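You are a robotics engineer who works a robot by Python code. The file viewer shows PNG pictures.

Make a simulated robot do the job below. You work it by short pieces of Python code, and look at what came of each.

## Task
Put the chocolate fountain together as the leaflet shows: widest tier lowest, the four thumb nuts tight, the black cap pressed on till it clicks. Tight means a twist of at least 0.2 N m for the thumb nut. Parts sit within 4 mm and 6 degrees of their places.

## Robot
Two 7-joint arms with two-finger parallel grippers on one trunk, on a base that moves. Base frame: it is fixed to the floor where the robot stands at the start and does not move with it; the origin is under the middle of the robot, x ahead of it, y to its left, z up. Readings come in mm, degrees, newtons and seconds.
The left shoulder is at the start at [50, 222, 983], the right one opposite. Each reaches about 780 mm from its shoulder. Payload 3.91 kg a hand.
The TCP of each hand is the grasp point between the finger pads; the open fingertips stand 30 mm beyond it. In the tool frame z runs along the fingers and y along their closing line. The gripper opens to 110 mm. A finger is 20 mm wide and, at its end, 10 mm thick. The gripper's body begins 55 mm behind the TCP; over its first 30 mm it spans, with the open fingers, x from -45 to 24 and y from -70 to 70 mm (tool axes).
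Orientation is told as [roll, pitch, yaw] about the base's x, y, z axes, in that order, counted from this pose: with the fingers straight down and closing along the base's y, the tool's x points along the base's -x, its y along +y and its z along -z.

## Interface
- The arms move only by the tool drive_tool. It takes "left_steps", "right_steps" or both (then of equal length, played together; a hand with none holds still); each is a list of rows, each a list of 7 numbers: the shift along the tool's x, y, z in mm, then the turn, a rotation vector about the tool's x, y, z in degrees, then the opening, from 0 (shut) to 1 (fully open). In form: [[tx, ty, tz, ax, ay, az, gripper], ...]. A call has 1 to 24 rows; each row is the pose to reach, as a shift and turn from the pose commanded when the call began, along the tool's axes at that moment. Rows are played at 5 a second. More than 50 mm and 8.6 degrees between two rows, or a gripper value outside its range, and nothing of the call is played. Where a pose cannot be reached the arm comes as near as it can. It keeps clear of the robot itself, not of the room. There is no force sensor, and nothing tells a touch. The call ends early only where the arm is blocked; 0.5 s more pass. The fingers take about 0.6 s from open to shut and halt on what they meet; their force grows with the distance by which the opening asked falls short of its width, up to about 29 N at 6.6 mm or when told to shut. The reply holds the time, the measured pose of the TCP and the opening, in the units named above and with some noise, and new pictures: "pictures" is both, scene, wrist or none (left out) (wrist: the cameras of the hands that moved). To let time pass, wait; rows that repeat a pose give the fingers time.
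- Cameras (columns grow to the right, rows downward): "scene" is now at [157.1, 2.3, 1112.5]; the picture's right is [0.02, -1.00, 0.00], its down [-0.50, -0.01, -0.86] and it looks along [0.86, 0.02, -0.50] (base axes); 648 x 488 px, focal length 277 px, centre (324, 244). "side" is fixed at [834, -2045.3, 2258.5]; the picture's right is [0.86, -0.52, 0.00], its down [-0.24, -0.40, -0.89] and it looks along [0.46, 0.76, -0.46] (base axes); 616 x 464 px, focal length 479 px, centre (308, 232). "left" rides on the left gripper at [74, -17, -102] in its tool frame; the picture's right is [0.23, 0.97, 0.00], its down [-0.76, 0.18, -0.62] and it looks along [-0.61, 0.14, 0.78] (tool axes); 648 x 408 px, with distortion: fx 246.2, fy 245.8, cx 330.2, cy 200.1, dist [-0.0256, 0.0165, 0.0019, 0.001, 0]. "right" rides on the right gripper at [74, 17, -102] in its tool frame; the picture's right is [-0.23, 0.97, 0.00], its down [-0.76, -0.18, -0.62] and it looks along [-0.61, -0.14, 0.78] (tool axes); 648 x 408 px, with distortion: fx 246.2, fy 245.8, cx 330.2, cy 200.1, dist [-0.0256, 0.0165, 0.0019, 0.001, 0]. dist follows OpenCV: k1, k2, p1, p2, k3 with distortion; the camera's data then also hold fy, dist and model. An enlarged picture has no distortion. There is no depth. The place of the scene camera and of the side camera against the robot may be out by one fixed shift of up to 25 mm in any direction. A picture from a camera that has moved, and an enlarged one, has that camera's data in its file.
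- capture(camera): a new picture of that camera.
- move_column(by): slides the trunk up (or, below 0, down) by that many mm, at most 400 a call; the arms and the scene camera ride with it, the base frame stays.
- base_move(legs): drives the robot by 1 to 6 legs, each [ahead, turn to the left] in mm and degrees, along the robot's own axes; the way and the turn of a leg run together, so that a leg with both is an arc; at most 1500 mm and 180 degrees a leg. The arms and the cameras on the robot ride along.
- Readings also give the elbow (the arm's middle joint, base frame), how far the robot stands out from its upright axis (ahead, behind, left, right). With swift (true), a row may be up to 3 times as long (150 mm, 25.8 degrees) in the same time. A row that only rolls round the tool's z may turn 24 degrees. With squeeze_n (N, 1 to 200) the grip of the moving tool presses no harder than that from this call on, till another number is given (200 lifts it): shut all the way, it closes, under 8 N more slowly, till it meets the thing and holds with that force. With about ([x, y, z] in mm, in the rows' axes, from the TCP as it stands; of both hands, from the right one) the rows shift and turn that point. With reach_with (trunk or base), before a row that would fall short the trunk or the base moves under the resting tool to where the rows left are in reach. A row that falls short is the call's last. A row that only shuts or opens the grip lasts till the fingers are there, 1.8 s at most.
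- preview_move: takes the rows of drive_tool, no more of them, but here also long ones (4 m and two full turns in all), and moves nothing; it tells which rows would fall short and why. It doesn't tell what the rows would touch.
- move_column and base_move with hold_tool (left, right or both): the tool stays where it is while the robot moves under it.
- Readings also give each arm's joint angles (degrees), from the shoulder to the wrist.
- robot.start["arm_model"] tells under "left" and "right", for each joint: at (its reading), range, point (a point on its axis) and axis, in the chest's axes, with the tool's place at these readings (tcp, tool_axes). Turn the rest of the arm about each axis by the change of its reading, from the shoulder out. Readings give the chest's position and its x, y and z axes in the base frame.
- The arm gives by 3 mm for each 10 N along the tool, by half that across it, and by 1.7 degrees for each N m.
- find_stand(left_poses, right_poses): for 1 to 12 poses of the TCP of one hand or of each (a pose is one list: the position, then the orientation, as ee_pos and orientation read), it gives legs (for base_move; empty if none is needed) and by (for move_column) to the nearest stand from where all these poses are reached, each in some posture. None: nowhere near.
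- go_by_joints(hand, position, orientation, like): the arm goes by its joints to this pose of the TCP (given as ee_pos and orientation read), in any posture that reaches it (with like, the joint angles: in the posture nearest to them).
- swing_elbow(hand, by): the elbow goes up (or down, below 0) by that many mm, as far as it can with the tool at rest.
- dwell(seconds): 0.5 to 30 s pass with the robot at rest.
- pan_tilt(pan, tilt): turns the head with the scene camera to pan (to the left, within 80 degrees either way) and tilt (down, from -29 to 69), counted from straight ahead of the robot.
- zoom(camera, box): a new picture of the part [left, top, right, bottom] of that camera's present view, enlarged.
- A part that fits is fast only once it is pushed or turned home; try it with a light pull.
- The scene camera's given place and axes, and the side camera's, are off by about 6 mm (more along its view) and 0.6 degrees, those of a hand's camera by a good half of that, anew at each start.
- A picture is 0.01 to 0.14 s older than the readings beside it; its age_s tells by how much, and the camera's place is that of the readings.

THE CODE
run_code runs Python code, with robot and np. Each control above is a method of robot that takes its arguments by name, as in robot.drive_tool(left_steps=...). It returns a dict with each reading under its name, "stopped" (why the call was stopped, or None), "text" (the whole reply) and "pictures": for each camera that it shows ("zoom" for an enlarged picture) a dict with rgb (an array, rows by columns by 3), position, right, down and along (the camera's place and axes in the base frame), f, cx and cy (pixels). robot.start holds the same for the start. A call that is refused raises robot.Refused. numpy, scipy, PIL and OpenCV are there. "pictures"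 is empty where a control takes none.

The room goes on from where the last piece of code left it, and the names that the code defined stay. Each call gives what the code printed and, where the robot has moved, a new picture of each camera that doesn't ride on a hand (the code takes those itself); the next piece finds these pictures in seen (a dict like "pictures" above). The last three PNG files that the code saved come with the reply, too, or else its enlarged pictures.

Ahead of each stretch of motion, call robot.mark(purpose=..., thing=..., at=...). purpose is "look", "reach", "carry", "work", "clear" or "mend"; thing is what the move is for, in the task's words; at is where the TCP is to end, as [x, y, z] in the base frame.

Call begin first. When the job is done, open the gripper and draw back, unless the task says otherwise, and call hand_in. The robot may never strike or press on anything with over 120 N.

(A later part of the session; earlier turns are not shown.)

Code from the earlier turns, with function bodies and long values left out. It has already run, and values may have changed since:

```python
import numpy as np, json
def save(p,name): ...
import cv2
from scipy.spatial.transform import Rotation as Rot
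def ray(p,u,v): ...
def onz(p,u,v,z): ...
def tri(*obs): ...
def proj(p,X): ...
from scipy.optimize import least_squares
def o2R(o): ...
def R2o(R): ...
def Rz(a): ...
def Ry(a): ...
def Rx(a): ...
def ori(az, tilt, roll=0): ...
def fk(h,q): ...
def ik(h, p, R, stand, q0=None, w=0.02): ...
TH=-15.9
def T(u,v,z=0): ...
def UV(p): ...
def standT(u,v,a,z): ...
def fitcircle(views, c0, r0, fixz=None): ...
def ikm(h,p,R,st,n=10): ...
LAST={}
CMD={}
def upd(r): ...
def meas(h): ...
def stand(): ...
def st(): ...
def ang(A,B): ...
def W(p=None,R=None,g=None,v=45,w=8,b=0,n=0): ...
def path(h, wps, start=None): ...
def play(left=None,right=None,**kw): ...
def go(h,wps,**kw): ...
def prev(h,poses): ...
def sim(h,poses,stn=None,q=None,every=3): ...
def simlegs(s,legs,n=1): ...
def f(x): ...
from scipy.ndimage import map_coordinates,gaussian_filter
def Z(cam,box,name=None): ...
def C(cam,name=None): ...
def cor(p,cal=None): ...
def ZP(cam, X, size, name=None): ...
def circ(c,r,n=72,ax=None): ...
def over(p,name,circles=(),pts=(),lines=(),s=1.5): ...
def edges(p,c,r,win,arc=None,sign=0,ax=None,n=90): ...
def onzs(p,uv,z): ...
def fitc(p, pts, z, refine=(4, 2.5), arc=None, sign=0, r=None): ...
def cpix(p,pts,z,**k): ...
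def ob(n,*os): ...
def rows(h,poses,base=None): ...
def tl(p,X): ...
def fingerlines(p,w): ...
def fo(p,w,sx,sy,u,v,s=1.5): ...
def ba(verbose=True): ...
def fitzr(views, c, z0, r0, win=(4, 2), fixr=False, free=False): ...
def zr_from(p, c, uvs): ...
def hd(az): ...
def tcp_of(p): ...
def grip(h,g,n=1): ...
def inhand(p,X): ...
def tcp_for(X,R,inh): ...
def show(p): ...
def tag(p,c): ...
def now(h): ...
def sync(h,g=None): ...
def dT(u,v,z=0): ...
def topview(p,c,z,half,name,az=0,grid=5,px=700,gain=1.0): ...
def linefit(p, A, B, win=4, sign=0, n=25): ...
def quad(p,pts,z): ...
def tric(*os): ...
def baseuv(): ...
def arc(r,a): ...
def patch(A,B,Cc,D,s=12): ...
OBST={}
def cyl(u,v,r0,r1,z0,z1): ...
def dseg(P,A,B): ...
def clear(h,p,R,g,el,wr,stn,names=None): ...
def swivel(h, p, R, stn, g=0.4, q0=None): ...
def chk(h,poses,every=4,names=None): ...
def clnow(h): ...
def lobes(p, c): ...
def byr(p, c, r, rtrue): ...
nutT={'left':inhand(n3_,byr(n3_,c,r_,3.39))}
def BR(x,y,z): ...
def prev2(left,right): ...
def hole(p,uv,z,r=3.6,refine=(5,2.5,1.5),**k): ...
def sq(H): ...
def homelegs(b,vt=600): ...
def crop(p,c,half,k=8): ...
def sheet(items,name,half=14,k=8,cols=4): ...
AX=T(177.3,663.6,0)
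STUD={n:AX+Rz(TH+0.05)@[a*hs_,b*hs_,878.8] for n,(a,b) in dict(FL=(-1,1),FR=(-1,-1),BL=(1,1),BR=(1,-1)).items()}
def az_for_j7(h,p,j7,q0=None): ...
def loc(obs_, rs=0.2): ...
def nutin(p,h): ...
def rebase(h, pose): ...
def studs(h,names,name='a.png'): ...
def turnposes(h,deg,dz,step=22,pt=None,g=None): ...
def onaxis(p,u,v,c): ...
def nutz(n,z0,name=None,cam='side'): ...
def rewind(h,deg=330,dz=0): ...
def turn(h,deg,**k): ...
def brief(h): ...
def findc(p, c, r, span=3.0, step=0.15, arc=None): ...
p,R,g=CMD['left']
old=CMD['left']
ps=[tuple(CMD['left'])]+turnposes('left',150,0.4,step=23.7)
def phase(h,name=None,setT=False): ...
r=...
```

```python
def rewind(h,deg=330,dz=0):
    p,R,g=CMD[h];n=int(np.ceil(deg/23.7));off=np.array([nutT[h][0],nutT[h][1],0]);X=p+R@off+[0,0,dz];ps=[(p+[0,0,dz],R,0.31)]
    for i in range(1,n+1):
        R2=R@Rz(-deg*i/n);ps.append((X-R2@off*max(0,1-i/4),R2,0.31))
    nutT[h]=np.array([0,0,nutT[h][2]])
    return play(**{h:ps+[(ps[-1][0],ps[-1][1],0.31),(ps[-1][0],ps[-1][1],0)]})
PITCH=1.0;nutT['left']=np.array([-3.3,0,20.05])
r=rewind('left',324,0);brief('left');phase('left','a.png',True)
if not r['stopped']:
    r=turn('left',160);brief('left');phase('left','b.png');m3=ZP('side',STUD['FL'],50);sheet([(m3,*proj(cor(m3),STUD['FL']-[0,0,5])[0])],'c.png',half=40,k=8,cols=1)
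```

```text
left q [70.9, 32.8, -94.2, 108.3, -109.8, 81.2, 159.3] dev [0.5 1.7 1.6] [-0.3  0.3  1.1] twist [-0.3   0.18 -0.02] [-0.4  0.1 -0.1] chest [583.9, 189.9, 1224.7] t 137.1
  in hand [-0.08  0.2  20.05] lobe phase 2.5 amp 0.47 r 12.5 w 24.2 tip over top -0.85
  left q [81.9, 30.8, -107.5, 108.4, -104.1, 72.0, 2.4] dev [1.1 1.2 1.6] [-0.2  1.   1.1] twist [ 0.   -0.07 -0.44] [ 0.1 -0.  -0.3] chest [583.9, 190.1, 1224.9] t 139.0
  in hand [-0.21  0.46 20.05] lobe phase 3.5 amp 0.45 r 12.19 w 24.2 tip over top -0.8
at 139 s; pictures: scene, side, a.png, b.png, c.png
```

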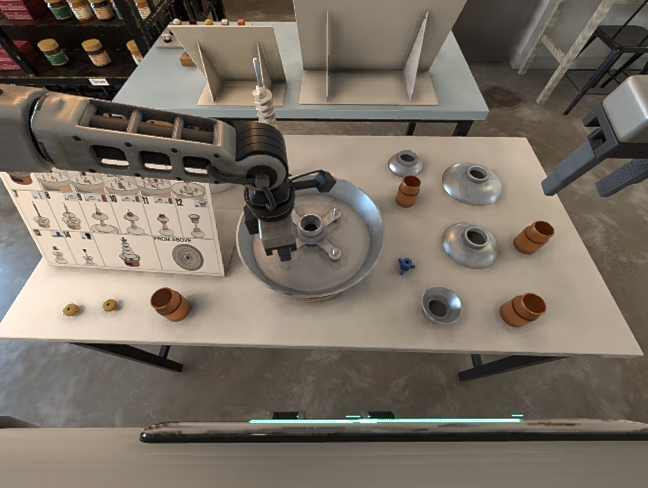

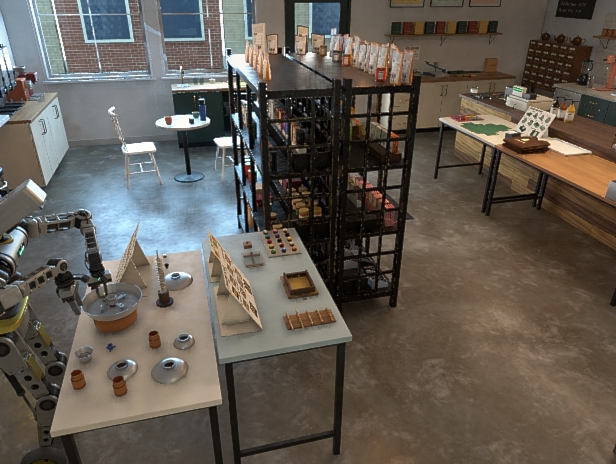

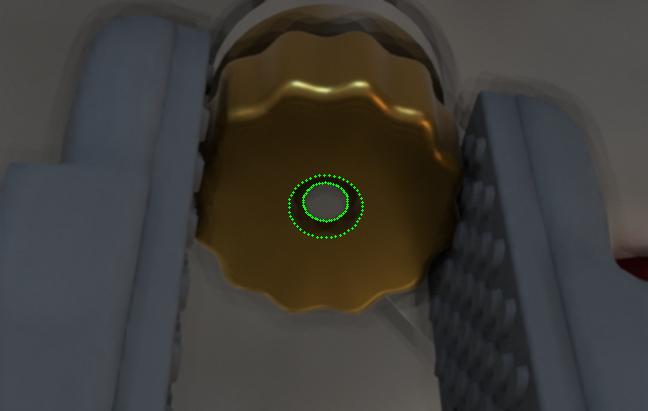

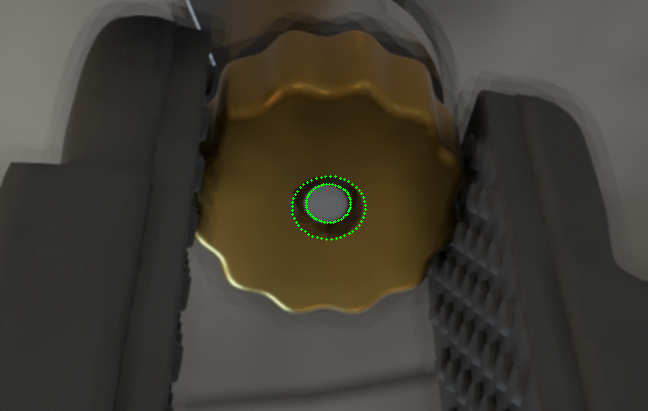

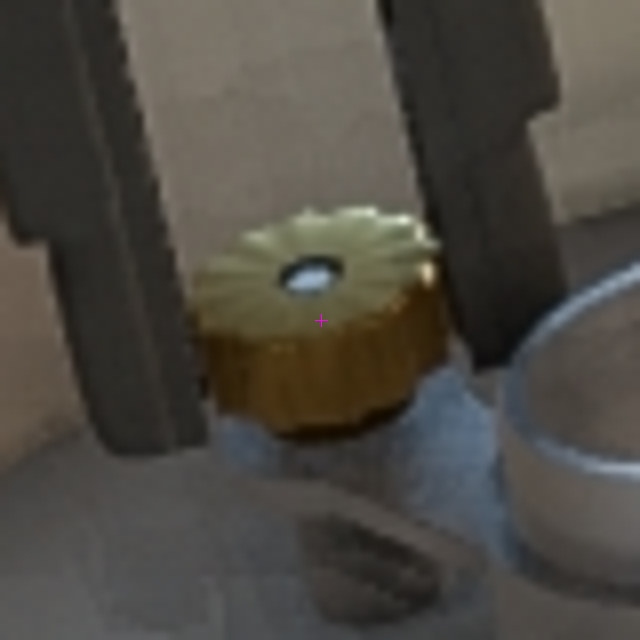

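```python
r=play(left=turnposes('left',12,0,step=6));brief('left');phase('left','a.png');m3b=ZP('side',STUD['FL'],50);sheet([(p_,*proj(cor(p_),STUD['FL']-[0,0,5])[0]) for p_ in(m3,m3b)],'c.png',half=30,k=10,cols=2)
```

```text
left q [83.8, 30.3, -109.3, 108.3, -102.8, 70.8, -9.2] dev [1.8 1.2 1.9] [-0.1  1.   1.1] twist [ 0.21  0.02 -0.28] [ 0.1 -0.  -0.3] chest [583.6, 189.6, 1224.2] t 140.0
  in hand [-0.19  0.18 20.05] lobe phase 1.6 amp 0.45 r 12.15 w 24.1 tip over top -0.55
at 140 s; pictures: scene, side, a.png, c.png
```

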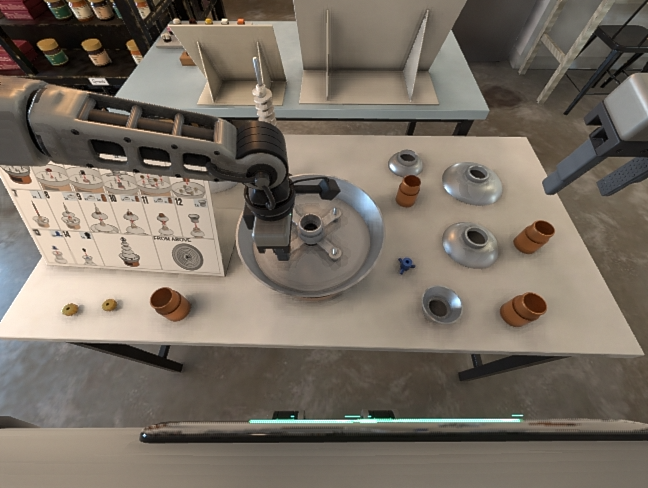

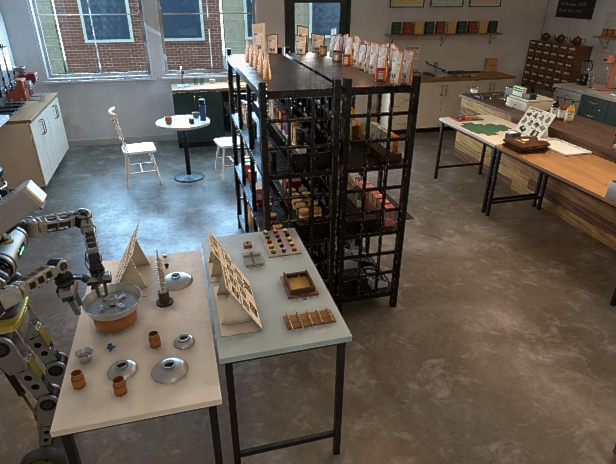

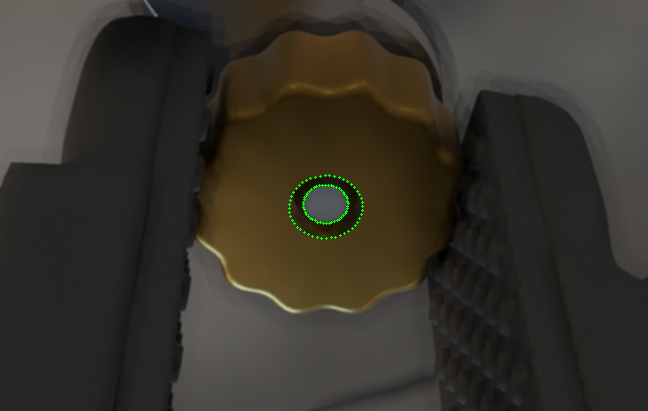

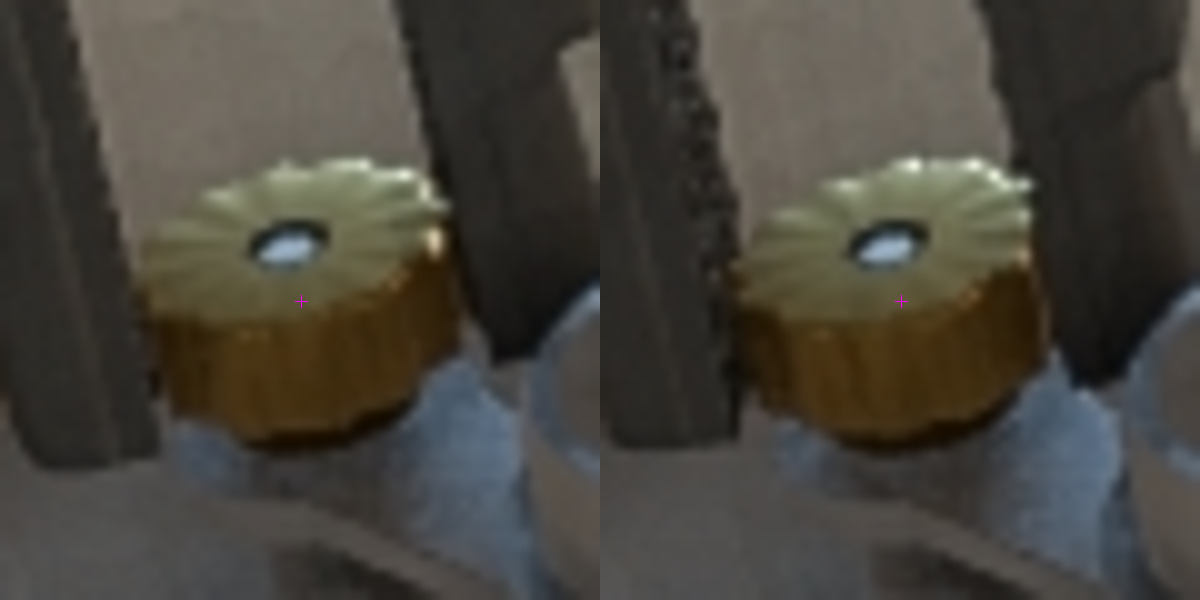

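```python
_findc=findc
def findc(p,c,r,span=3.,step=.2): return _findc(p,_findc(p,c,r,span,step),r,.24,.04)
phase('left')
r=turn('left',152);brief('left');phase('left')
r=rewind('left',324,0);brief('left');ph0=phase('left','a.png',True)
if not r['stopped']:
    r=turn('left',324);brief('left');ph1=phase('left','b.png');m3=ZP('side',STUD['FL'],50);sheet([(m3,*proj(cor(m3),STUD['FL']-[0,0,5])[0])],'c.png',half=40,k=8,cols=1)
```

```text
in hand [-0.16  0.35 20.05] lobe phase 2.3 amp 0.47 r 12.2 w 24.1 tip over top -0.55
  left q [89.7, 27.8, -117.1, 108.1, -99.4, 64.2, -160.0] dev [1.2 0.5 1.4] [0.5 0.2 1.1] twist [ 0.01 -0.1  -0.43] [ 0.   0.  -0.5] chest [582.8, 189.6, 1226.0] t 141.8
  in hand [-0.1   0.08 20.05] lobe phase 1.3 amp 0.48 r 12.52 w 24.1 tip over top 0.05
  left q [71.2, 32.6, -94.6, 108.3, -110.0, 81.2, 159.8] dev [1.7 1.6 1.7] [0.2 0.2 1.5] twist [-0.17 -0.03 -0.02] [0. 0. 0.] chest [583.7, 190.5, 1223.9] t 146.4
  in hand [ 0.16  0.07 20.05] lobe phase 25.7 amp 0.47 r 12.3 w 24.2 tip over top -0.3
  left q [90.5, 27.4, -117.8, 108.0, -98.7, 63.9, -159.8] dev [0.  0.9 1.9] [0.4 0.1 1.5] twist [ 0.12  0.11 -0.21] [ 0.  -0.1 -0.2] chest [583.9, 190.7, 1224.0] t 149.6
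  in hand [ 0.22  0.06 20.05] lobe phase 25.4 amp 0.46 r 12.37 w 24.1 tip over top 0.8
at 150 s; pictures: scene, side, a.png, b.png, c.png
```

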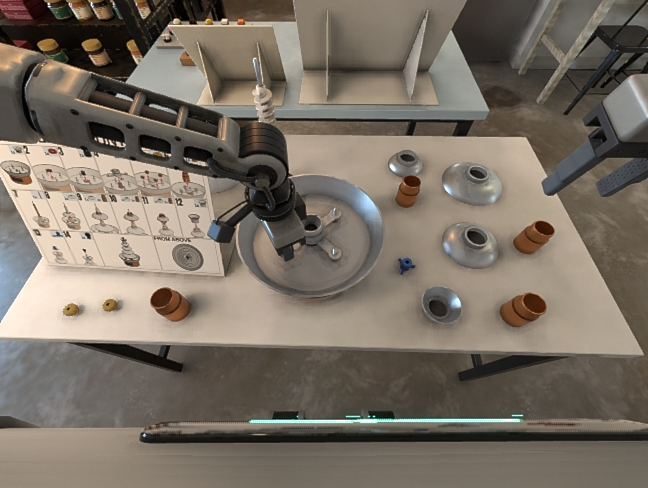

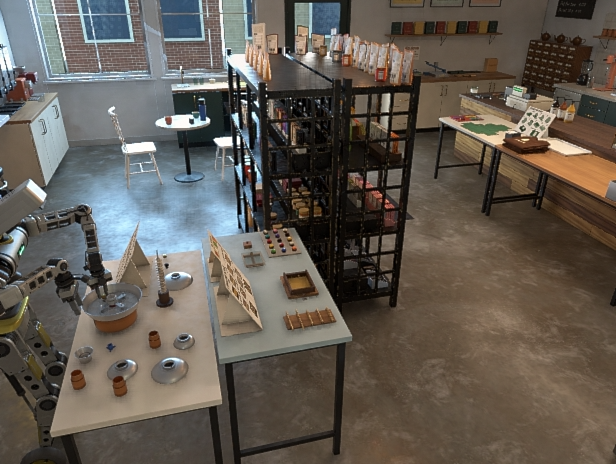

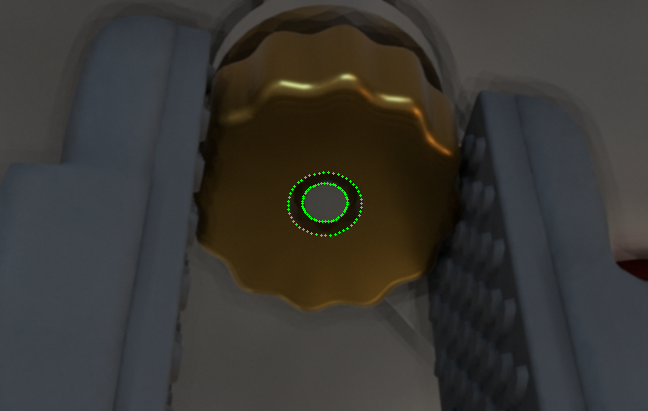

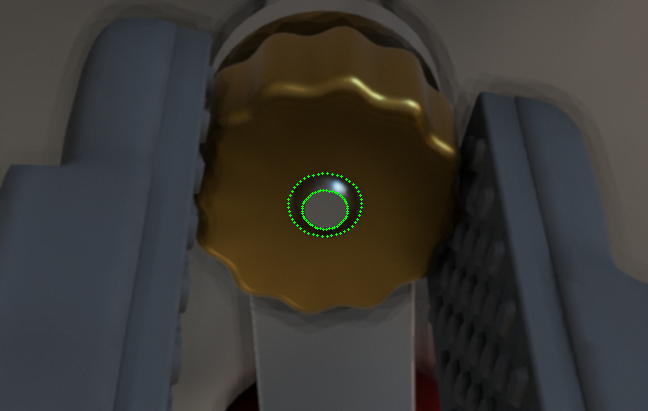

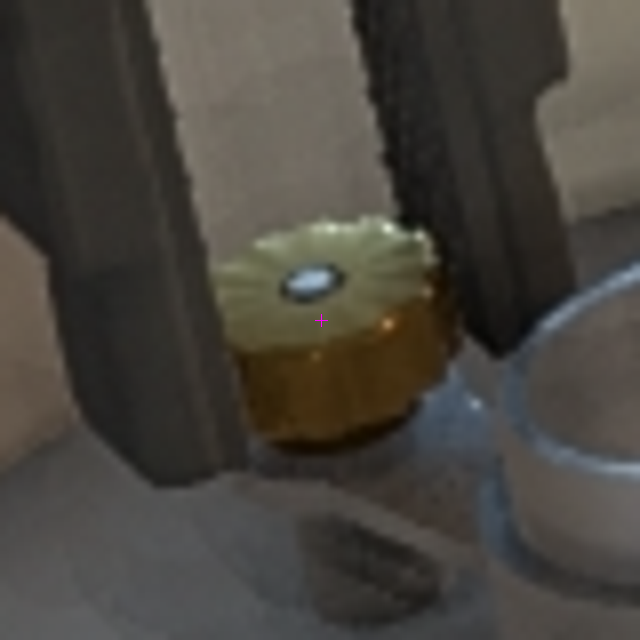

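```python
def dph(a,b): return (b[0]-a[0]+15)%30-15
r=rewind('left',324,0);brief('left');ph0=phase('left','a.png',True)
r=turn('left',165);brief('left');ph1=phase('left','b.png');print('slip',dph(ph0,ph1))
if abs(dph(ph0,ph1))<2:
    r=turn('left',159);brief('left');ph2=phase('left','c.png');print('slip',dph(ph1,ph2))
```

```text
left q [71.2, 32.7, -94.6, 108.3, -109.9, 81.1, 159.8] dev [1.1 1.8 2.4] [0.3 0.3 2.2] twist [-0.21  0.02  0.17] [-0.2 -0.   0.1] chest [583.7, 190.5, 1223.9] t 154.2
  in hand [ 2.500e-01 -1.000e-02  2.005e+01] lobe phase 19.5 amp 0.47 r 12.21 w 24.2 tip over top 0.65
  left q [82.7, 30.4, -108.7, 108.1, -103.7, 71.1, -1.2] dev [1.2 2.6 3.1] [0.2 0.1 2.2] twist [ 0.11 -0.09  0.83] [ 0.2 -0.2  0.9] chest [583.5, 189.3, 1225.4] t 156.0
  in hand [ 0.14  0.09 20.05] lobe phase 15.3 amp 0.47 r 11.93 w 24.4 tip over top 1.0
slip -4.282245019346467
at 156 s; pictures: scene, side, a.png, b.png
```

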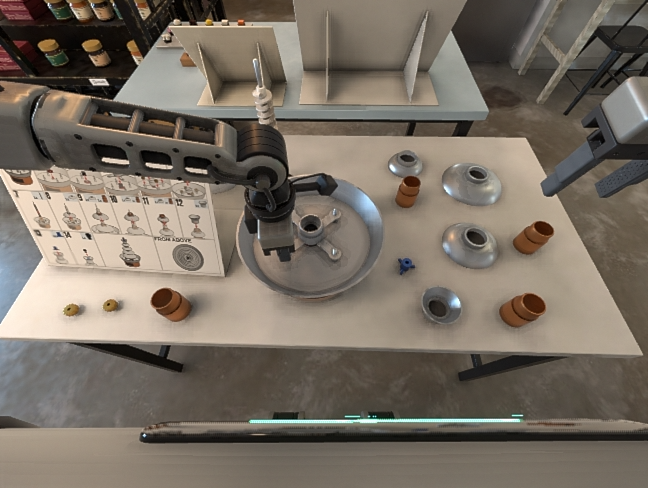

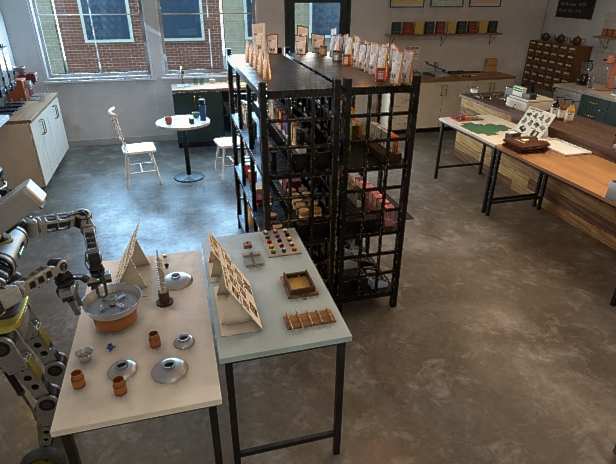

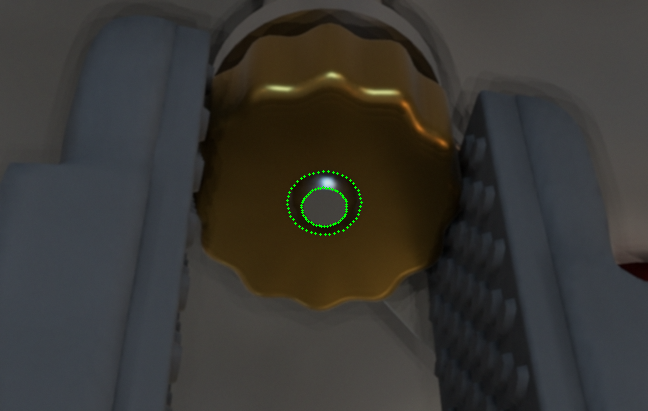

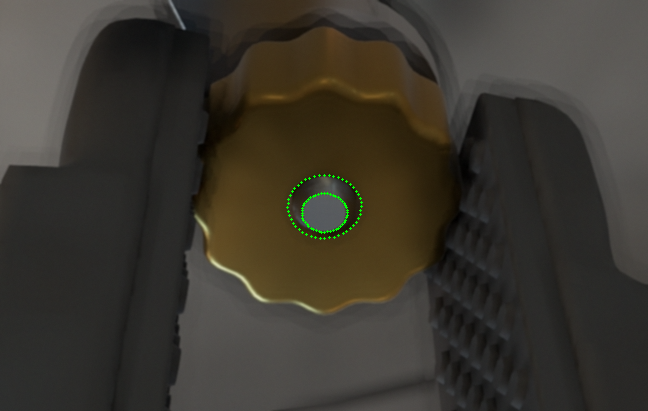

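```python
r=play(left=turnposes('left',10,0,step=5));brief('left');ph2=phase('left','a.png');print('slip',dph(ph1,ph2))
m3=ZP('side',[*AX[:2],875],100);over(m3,'b.png',pts=list(STUD.values()))
```

```text
left q [83.1, 30.3, -109.3, 108.1, -103.4, 70.5, -11.6] dev [0.7 0.5 3.2] [ 0.  -0.3  2. ] twist [-0.14  0.07  0.34] [-0.1  0.   0.5] chest [583.5, 189.2, 1225.4] t 156.8
  in hand [-0.51  0.23 20.05] lobe phase 11.0 amp 0.57 r 11.93 w 24.6 tip over top 1.0
slip -4.255708982460968
at 157 s; pictures: scene, side, a.png, b.png
```

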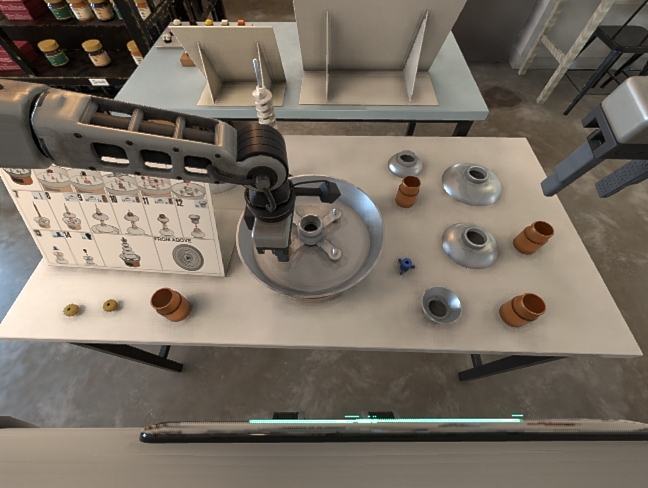

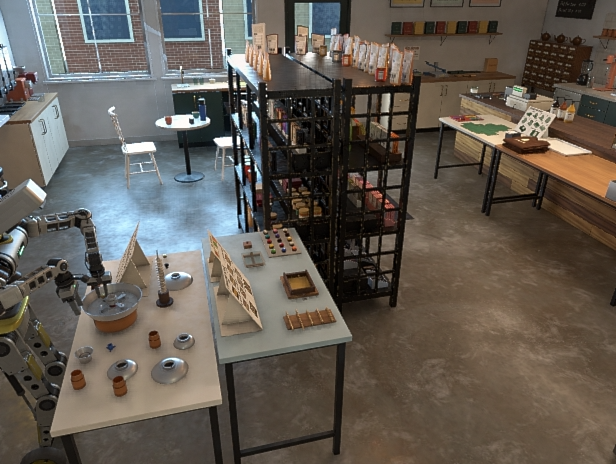

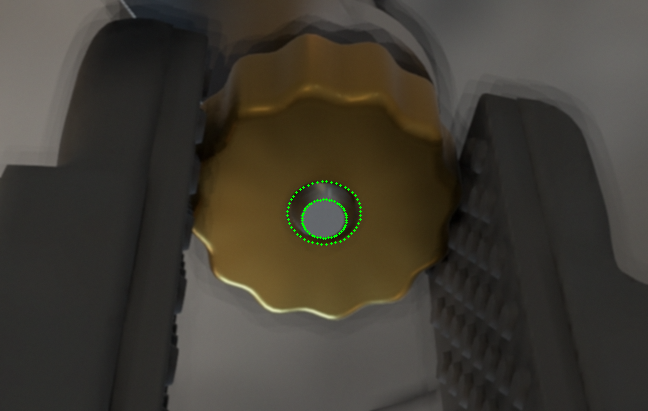

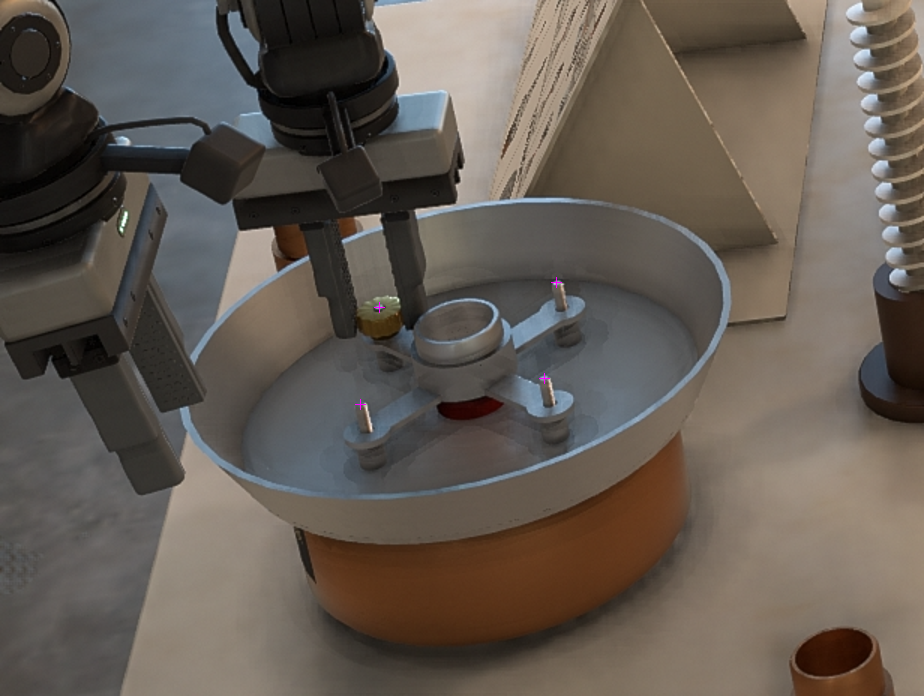

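```python
def twist(h): return (np.degrees(Rot.from_matrix(now(h)[1]@CMD[h][1].T).as_rotvec())[2]+np.degrees(Rot.from_matrix(meas(h)[1]@CMD[h][1].T).as_rotvec())[2])/2
def imrot(pa,pb,name=None):
    # turn of the hand about its own axis between two whole pictures, from the far background
    A=cv2.cvtColor(pa['rgb'],cv2.COLOR_RGB2GRAY);B=cv2.cvtColor(pb['rgb'],cv2.COLOR_RGB2GRAY);M=np.zeros_like(A);M[:215]=255;M[120:,240:430]=0
    f0=cv2.goodFeaturesToTrack(A,200,.01,6,mask=M);f1,ok,_=cv2.calcOpticalFlowPyrLK(A,B,f0,None,winSize=(17,17));f0,f1=f0[ok==1],f1[ok==1]
    pc=cor(pa);d0=np.array([ray(pc,u,v)[1] for u,v in f0]);d1=np.array([ray(pc,u,v)[1] for u,v in f1]);o=pc['position'];a_=pa['tcp'][0]
    X=o+d0*((865-o[2])/np.minimum(d0[:,2],-.05))[:,None];far=np.linalg.norm((X-AX)[:,:2],axis=1)>142;X[far]=o+d0[far]*((np.where(np.array([UV(x)[0] for x in X[far]])<0,0,740)-o[2])/np.minimum(d0[far][:,2],-.05))[:,None]
    def f(x):
        Q=Rot.from_rotvec(np.radians(x[3:])).as_matrix();v=(X-(a_+Q@(o-a_)+x[:3]))@Q;v/=np.linalg.norm(v,axis=1)[:,None];return np.r_[(v-d1).ravel()*246,x[:3]*.02]
    s=least_squares(f,np.zeros(6),loss='cauchy',f_scale=.15);print('  hand moved',s.x[:3].round(2),'turned',s.x[3:].round(2),len(X));return s.x
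t0=twist('left');pa=C('left');robot.mark(purpose='clear',thing='thumb nut',at=(CMD['left'][0]+[0,0,60]).round().tolist())
r=play(left=grip('left',0.33));t1=twist('left');pb=C('left','a.png');print(t0,t1,'Nm',(t0-t1)/1.7);imrot(pa,pb);brief('left')
```

```text
0.4181694130721264 -0.0332869078802859 Nm 0.2655625417367131
  hand moved [-0.81  0.45 -1.1 ] turned [ 0.07  0.31 -0.62] 197
  left q [83.0, 30.2, -109.2, 107.8, -103.0, 70.5, -12.4] dev [0.7 1.  1.4] [-0.5  0.2  1. ] twist [-0.05  0.39 -0.07] [ 0.   0.4 -0. ] chest [583.4, 189.2, 1225.4] t 157.7
at 158 s; pictures: scene, side, a.png
```

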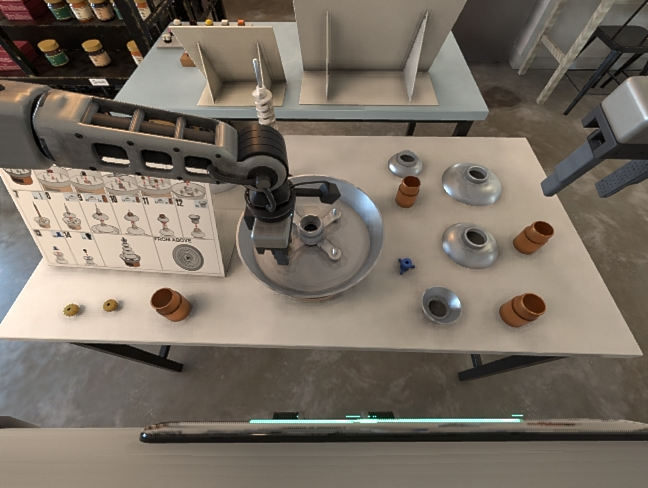

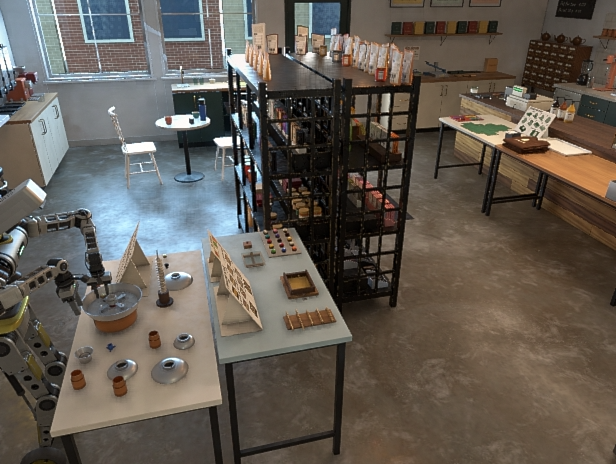

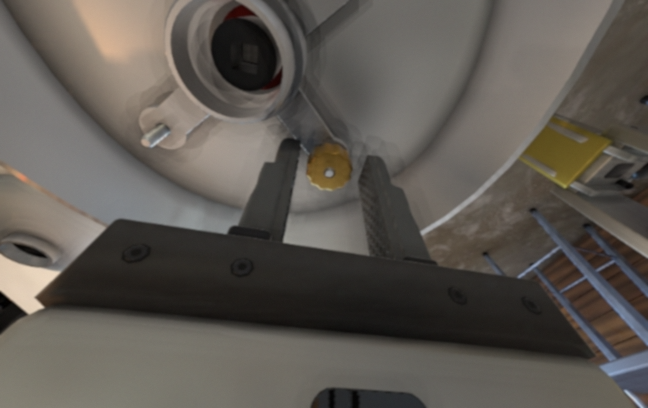

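```python
def est(h):
    a,R=now(h);b,B=meas(h);return (a+b)/2,Rot.from_matrix([R,B]).mean().as_matrix()
def sync(h,g=None):
    p,R=est(h);CMD[h]=[p,R,CMD[h][2] if g is None else g]
OBST['tubeL']=cyl(53.3,944.5,26,26,740,811)
def seeat(X,cam='scene',name='a.png'):
    p=ZP(cam,X,40);over(p,name,pts=[X],s=1)
N2=T(56.4,1088.8,756.2);N1=T(44.3,1167,756.2);seeat(N2)
def fetch_nut(h,N,az,via):
    sync(h);p0=CMD[h][0].copy();Rn=ori(TH+az,0,180);g1=np.array([*N[:2],776.]);a0=np.degrees(np.arctan2(CMD[h][1][1,0],CMD[h][1][0,0]))-TH
    return path(h,[W(p0+[0,0,22],v=12,b=.5),W(p0+[0,0,60],ori(TH+a0+np.sign(az-a0)*6,0,180),v=30,b=1),W(via,ori(TH+a0+(az-a0)*.65,0,180),0.42,v=40,b=2),W(g1+[0,0,45],Rn,v=35,b=.6),W(g1+[0,0,20],v=18,b=.3),W(g1,v=10)])
pl=fetch_nut('left',N2,15,T(75,950,925));print(len(pl));chk('left',pl,3)
```

```text
20
  0 [  84.   31. -108.  109. -102.   72.  -13.] 0.0 el [  59.  972. 1193.] (37, 'bowl', 'f1')
  3 [  89.   38. -106.  116.  -98.   76.   -1.] 0.0 el [  41. 1003. 1216.] (50, 'bowl', 'f1')
  6 [  89.   57. -109.  123. -102.   74.   12.] 0.0 el [ -30. 1071. 1215.] (41, 'bowl', 'f1')
  9 [  88.   74. -112.  123. -103.   71.   19.] 0.0 el [-111. 1110. 1215.] (76, 'leaflet', 'cam')
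  12 [  83.   83. -114.  113. -104.   62.   24.] 0.0 el [-159. 1120. 1211.] (42, 'tubeL', 'f1')
  15 [  76.   82. -118.   95.  -97.   49.   29.] 0.0 el [-156. 1119. 1202.] (58, 'leaflet', 'cam')
  18 [  71.   77. -120.   89.  -95.   42.   29.] 0.0 el [-134. 1114. 1189.] (40, 'leaflet', 'cam')
  19 [  70.   76. -120.   88.  -95.   41.   28.] 0.0 el [-130. 1112. 1186.] (36, 'leaflet', 'cam')
 worst (33, 'tubeL', 'f1', 13)
every row is in reach
at 158 s; pictures: scene, side, a.png
```

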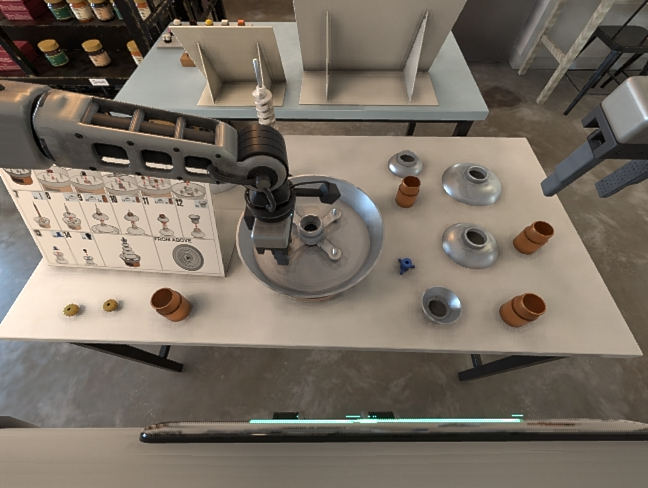

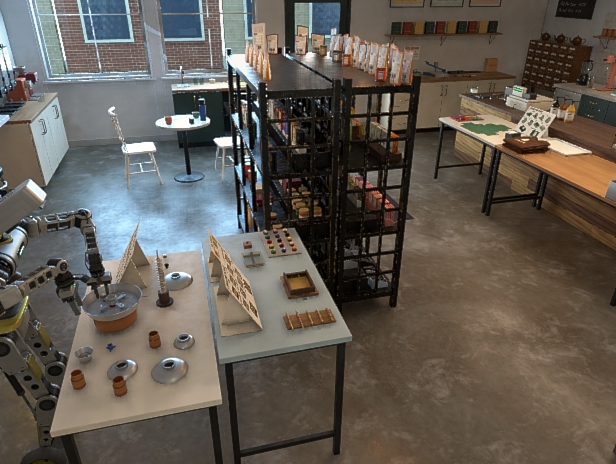

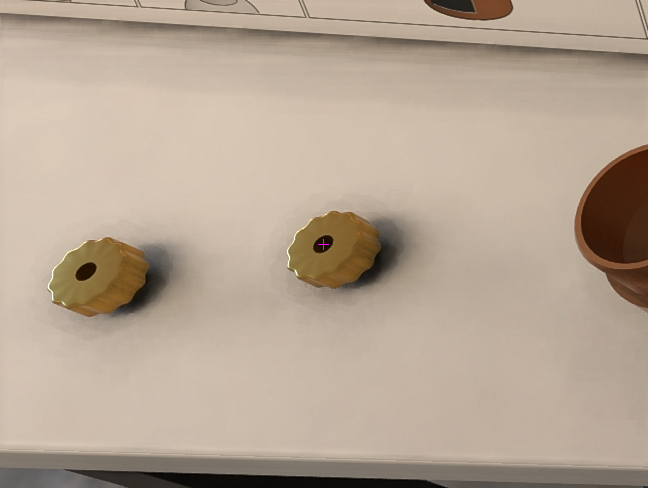

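```python
robot.mark(purpose='reach',thing='thumb nut',at=pl[-1][0].round().tolist())
r=play(left=pl);brief('left')
def nut_before(h,N,name='a.png'):
    p=ZP(h,N,55);c=findc(p,N,3.39,span=5,step=.3);over(p,name,circles=[(c,3.39)],s=1);v=inhand(p,c);print('  nut at',UV(c),'in hand',v.round(2));return v
v=nut_before('left',N2)
```

```text
left q [69.6, 76.1, -119.3, 88.1, -95.3, 40.8, 28.6] dev [1.1 1.4 1.6] [-0.3 -0.5 -0.5] twist [ 0.03 -0.17 -0.13] [ 0.1 -0.1 -0.1] chest [583.4, 189.3, 1225.0] t 162.2
  nut at [  55.4 1088.5  756.2] in hand [-2.15  1.42 21.37]
at 162 s; pictures: scene, side, a.png
```

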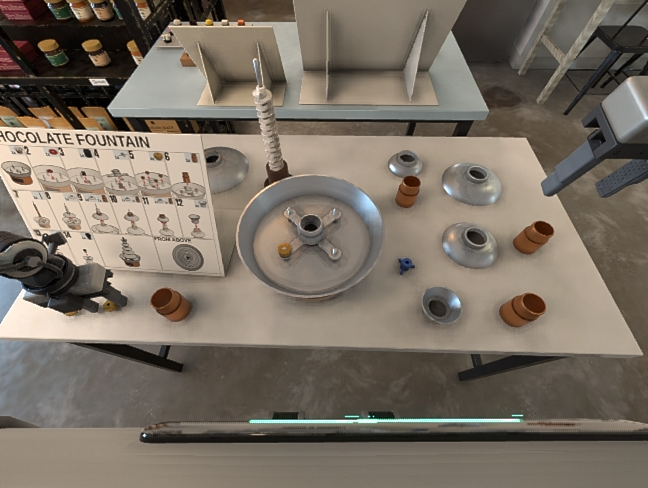

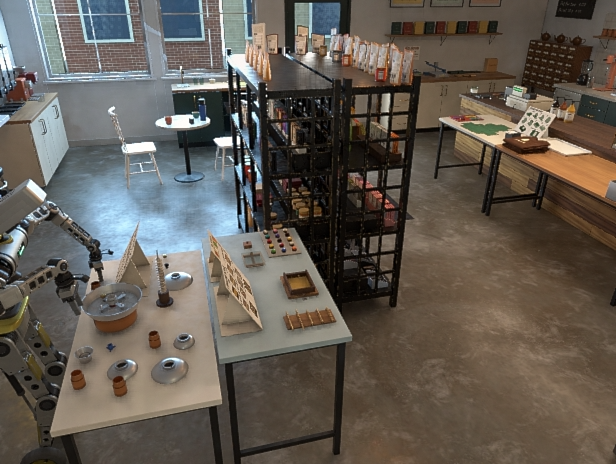

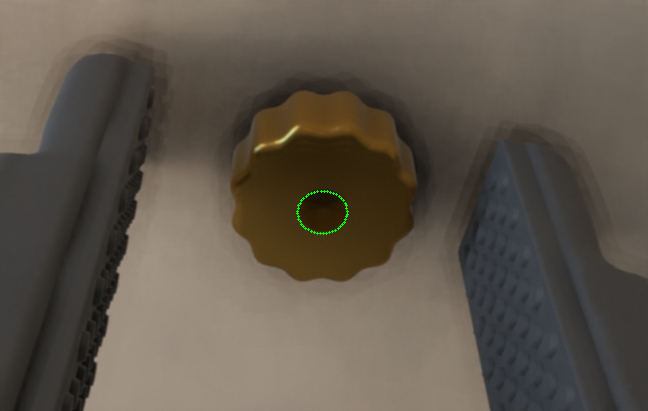

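```python
NH=16.0
def nut_close(h,v,N):
    p,R,g=CMD[h];zz=(est(h)[0][2]-N[2]);x=74-(74-v[0])*(zz+102)/(v[2]+102);p=p+R@[x,v[1],zz-20.]
    play(**{h:[(p,R,0.3),(p,R,0)]},squeeze_n=25);nutT[h]=np.array([0,0,20.]);return nut_held(h)
def nut_held(h,name='b.png'):
    vs=[]
    for s in(30,36,42):
        a_,R_=now(h);X=a_+R_@nutT[h];p=ZP(h,X,s);c=findc(p,X,3.39);c,r_,e=fitc(p,proj(cor(p),circ(c,3.39,12)),c[2],refine=(2.5,1.5));vs.append(inhand(p,byr(p,c,r_,3.39)))
    over(p,name,circles=[(c,r_)],s=1);nutT[h]=np.mean(vs,0);print('  held',np.round(vs,2).tolist(),'w',LAST[h+'_width']);return nutT[h]
nut_close('left',v,N2);print(est('left')[0][2]-756.2)
def to_stud(h,n,via,j7=160,q0=None):
    sync(h);p0=CMD[h][0].copy();e=STUD[n]+[0,0,24+NH];az,q=az_for_j7(h,e+[0,0,20],j7 if h=='left' else -j7,q0);Rn=ori(TH+az,0,180);e1=tcp_for(e,Rn,nutT[h]);a0=np.degrees(np.arctan2(CMD[h][1][1,0],CMD[h][1][0,0]))-TH;print('  az',a0,az)
    if h=='left' and az<a0-30: az+=360
    if h=='right' and az<a0-30: az+=360
    return path(h,[W(p0+[0,0,22],v=13,b=.5),W(via,ori(TH+a0+(az-a0)*.4,0,180),v=38,b=2),W(e1+[0,0,30],ori(TH+az-4,0,180),v=38,b=1),W(e1,Rn,v=15)])
pl=to_stud('left','BR',T(75,1000,950),q0=[75,20,-100,95,-100,75,60]);print(len(pl));chk('left',pl,3)
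```

```text
held [[-0.16, 0.15, 21.67], [-0.19, 0.15, 21.72], [-0.11, 0.15, 21.57]] w 24.4
20.161472393997087
  az 15.026252856302822 94.0
20
  0 [  71.   78. -119.   91.  -96.   43.   29.] 0.0 el [-140. 1115. 1191.] (44, 'leaflet', 'cam')
  3 [  81.   86. -113.  107. -101.   60.   54.] 0.0 el [-171. 1122. 1211.] (65, 'tubeL', 'f1')
  6 [  88.   82. -106.  119.  -99.   74.   85.] 0.0 el [-148. 1119. 1217.] (104, 'tubeL', 'f2')
  9 [  88.   62. -103.  118.  -98.   77.  116.] 0.0 el [ -54. 1086. 1214.] (73, 'bowl', 'f1')
  12 [  87.   41. -100.  108.  -96.   79.  139.] 0.0 el [  32. 1013. 1209.] (59, 'bowl', 'f2')
  15 [ 86.  19. -97.  89. -94.  81. 154.] 0.0 el [  84.  915. 1203.] (110, 'bowl', 'f1')
  18 [ 84.  10. -98.  79. -94.  80. 159.] 0.0 el [  94.  870. 1192.] (71, 'bowl', 'f1')
  19 [ 83.  10. -99.  78. -95.  79. 161.] 0.0 el [  94.  869. 1186.] (66, 'bowl', 'f1')
 worst (44, 'leaflet', 'cam', 0)
every row is in reach
at 163 s; pictures: scene, side, b.png
```

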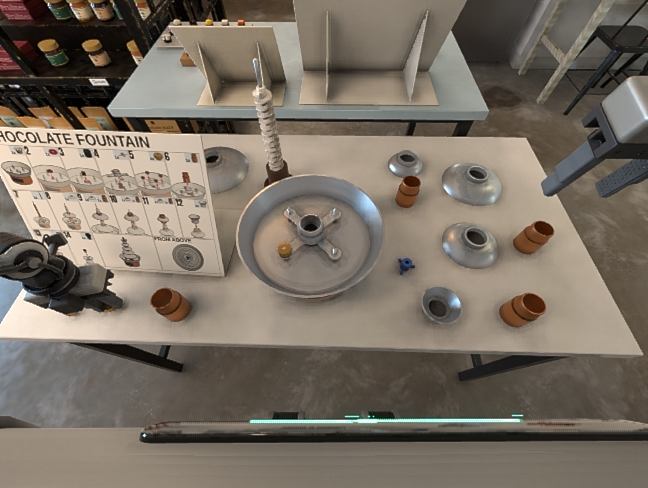

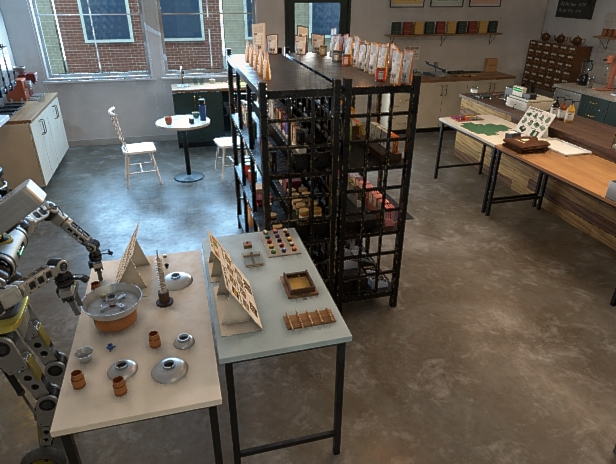

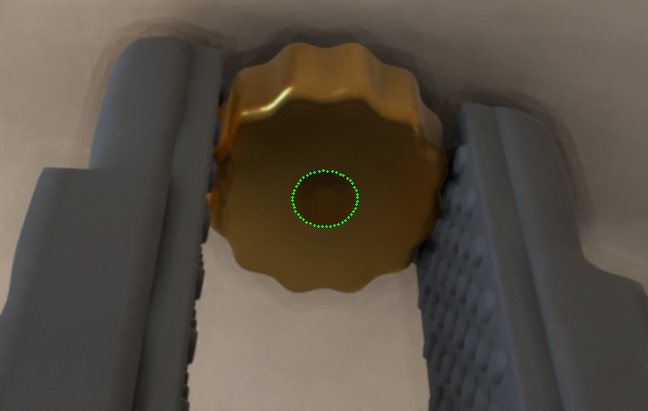

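```python
nutT['left']=np.array([0.08,0.12,21.25])
robot.mark(purpose='carry',thing='thumb nut',at=pl[-1][0].round().tolist())
r=play(left=pl);brief('left');Lp=C('left','b.png');zz,pp=studs('left',['BR','BL','FR','FL'])
```

```text
left q [84.6, 9.5, -99.7, 78.0, -93.0, 78.5, 161.1] dev [-1.3 -2.4  1.4] [-1.1 -2.2  1.4] twist [-0.18  0.08 -0.01] [-0.2  0.  -0. ] chest [583.2, 189.3, 1220.1] t 167.8
at 168 s; pictures: scene, side, b.png, a.png
```

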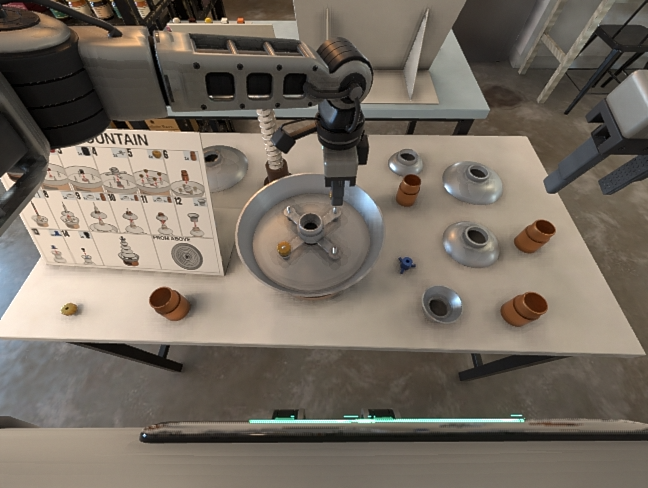

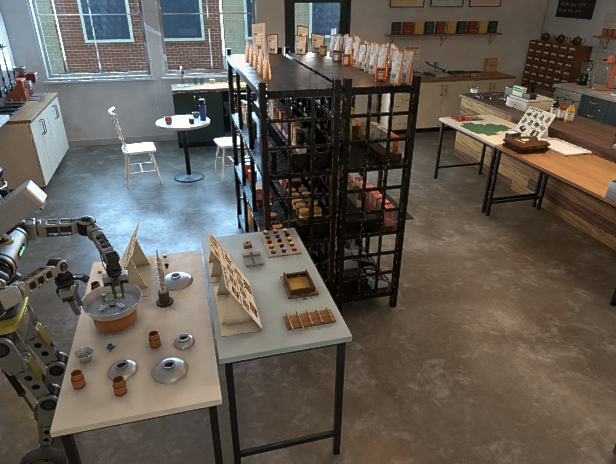

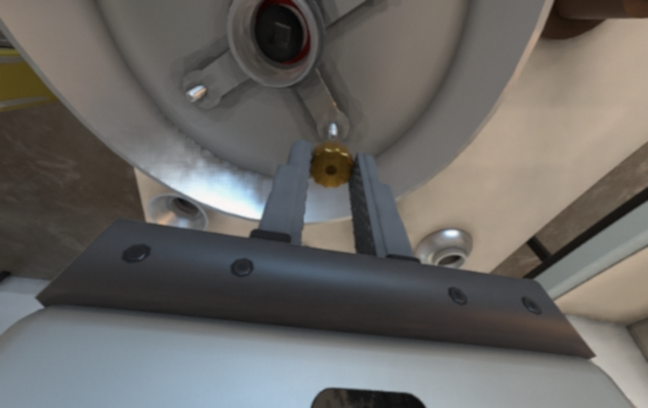

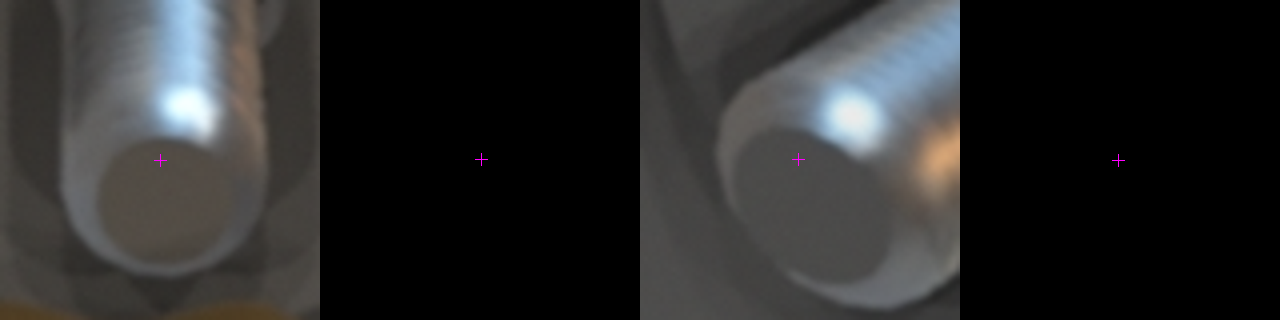

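```python
def tipobs(p,n):
    c=findc(p,STUD[n],2.07,span=4,step=.2);return (p,*proj(cor(p),c)[0],STUD[n])
print([np.round(np.array(tipobs(zz[n],n)[1:3])-pp[n],2) for n in('BR','FR')])
(a,R),fx=loc([(zz['BR'],*(pp['BR']+[1.25,10]),STUD['BR']),(zz['FR'],*(pp['FR']+[3.5,11.75]),STUD['FR'])])
def nut_on(h,n,pose):
    a,R=pose;X=a+R@nutT[h];print('  stud - nut',(Rz(TH).T@(STUD[n]-X)).round(2),'axis',R[:,2].round(4));rebase(h,pose)
    Rn=ori(np.degrees(np.arctan2(R[1,0],R[0,0])),0,180);e=tcp_for(STUD[n]+[0,0,NH],Rn,nutT[h])
    robot.mark(purpose='carry',thing='thumb nut',at=(e-[0,0,13]).round().tolist())
    return go(h,[W(e+[0,0,6],Rn,v=9,b=.5),W(e-[0,0,3],v=3.3,b=.5),W(e-[0,0,15],v=4.5)])
r=nut_on('left','BR',(a,R));brief('left');ph0=phase('left','a.png');print(est('left')[0][2]-nutT['left'][2])
```

```text
[array([  9.46, -26.3 ]), array([ 20.44, -21.5 ])]
  loc shift [-0.44  0.95 -0.36] rot [ 0.01 -0.   -0.01] res [-0. -0.  0. -0.]
  stud - nut [  1.12   1.58 -41.43] axis [-0.0014 -0.003  -1.    ]
  left q [80.7, 8.5, -101.8, 74.9, -95.8, 74.8, 159.7] dev [ 1.  -1.3  2.4] [ 0.7 -2.6  1.5] twist [-0.11 -0.21 -0.24] [-0.1 -0.2 -0.2] chest [582.8, 189.0, 1220.2] t 169.7
  in hand [ 0.03  0.09 21.25] lobe phase 2.3 amp 0.47 r 12.26 w 24.4 tip over top -2.9
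881.7255363154711
at 170 s; pictures: scene, side, a.png
```

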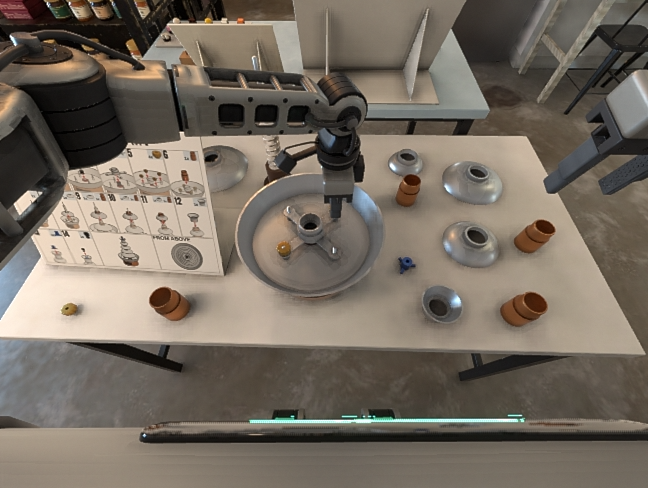

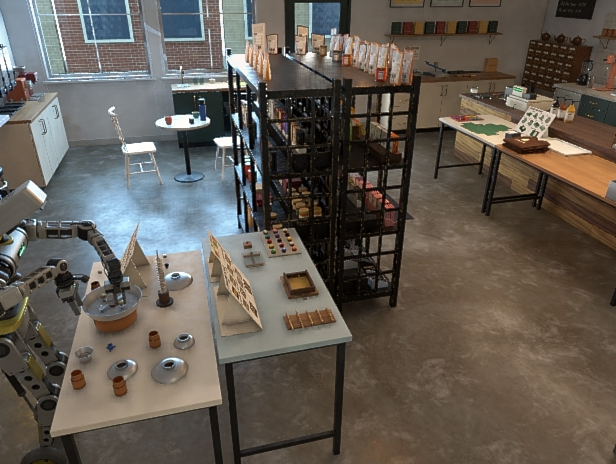

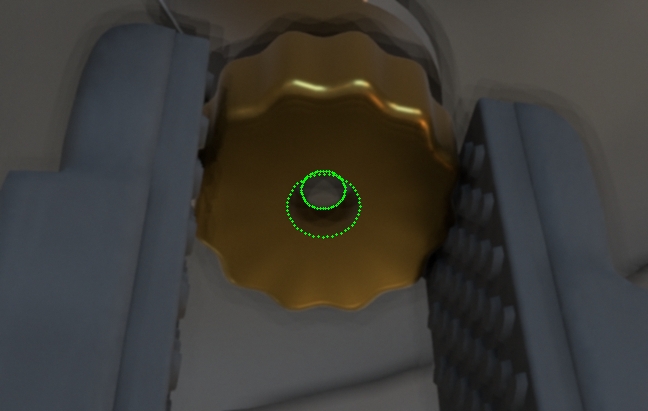

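```python
def rundown(h,n,strokes=4,deg=324):
    robot.mark(purpose='work',thing='thumb nut',at=(CMD[h][0]-[0,0,4]).round().tolist())
    ph=phase(h)
    for k in range(strokes):
        r=turn(h,deg);brief(h);p2=phase(h,'a.png');d=np.linalg.norm((est(h)[0]-CMD[h][0])[:2])
        if r['stopped'] or abs(dph(ph,p2))>8 or d>4.5 or p2[2]-ph[2]<0.3: print('CHECK',k,dph(ph,p2),d);return None
        r=rewind(h,deg,1.0 if k==0 else 0);ph=phase(h,'b.png',True)
        if r['stopped'] or abs(ph[1][0])>2.9: print('CHECK regrip',k);return None
    return ph
ph0=rundown('left','BR');brief('left')
```

```text
in hand [ 0.04  0.13 21.25] lobe phase 2.5 amp 0.47 r 12.27 w 24.4 tip over top -2.85
  left q [82.9, 7.7, -106.1, 74.4, -92.4, 71.5, -164.0] dev [ 0.3 -0.4  0.6] [ 0.9 -1.9  1.3] twist [-0.24 -0.08  0.11] [-0.2 -0.1  0.1] chest [583.2, 189.9, 1224.8] t 173.0
  in hand [ 0.04  0.1  21.25] lobe phase 1.7 amp 0.47 r 12.3 w 24.3 tip over top -1.9
  in hand [-3.28  0.15 21.25] lobe phase 24.8 amp 0.46 r 12.44 w 24.3 tip over top -1.9
CHECK regrip 0
  left q [80.4, 8.6, -102.6, 74.6, -95.8, 74.0, 159.9] dev [0.5 3.8 0.2] [ 0.5  1.  -0.1] twist [-0.02 -0.12  0.21] [ 0.1 -0.1  0.1] chest [583.3, 190.1, 1225.3] t 177.6
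at 178 s; pictures: scene, side, a.png, b.png
```

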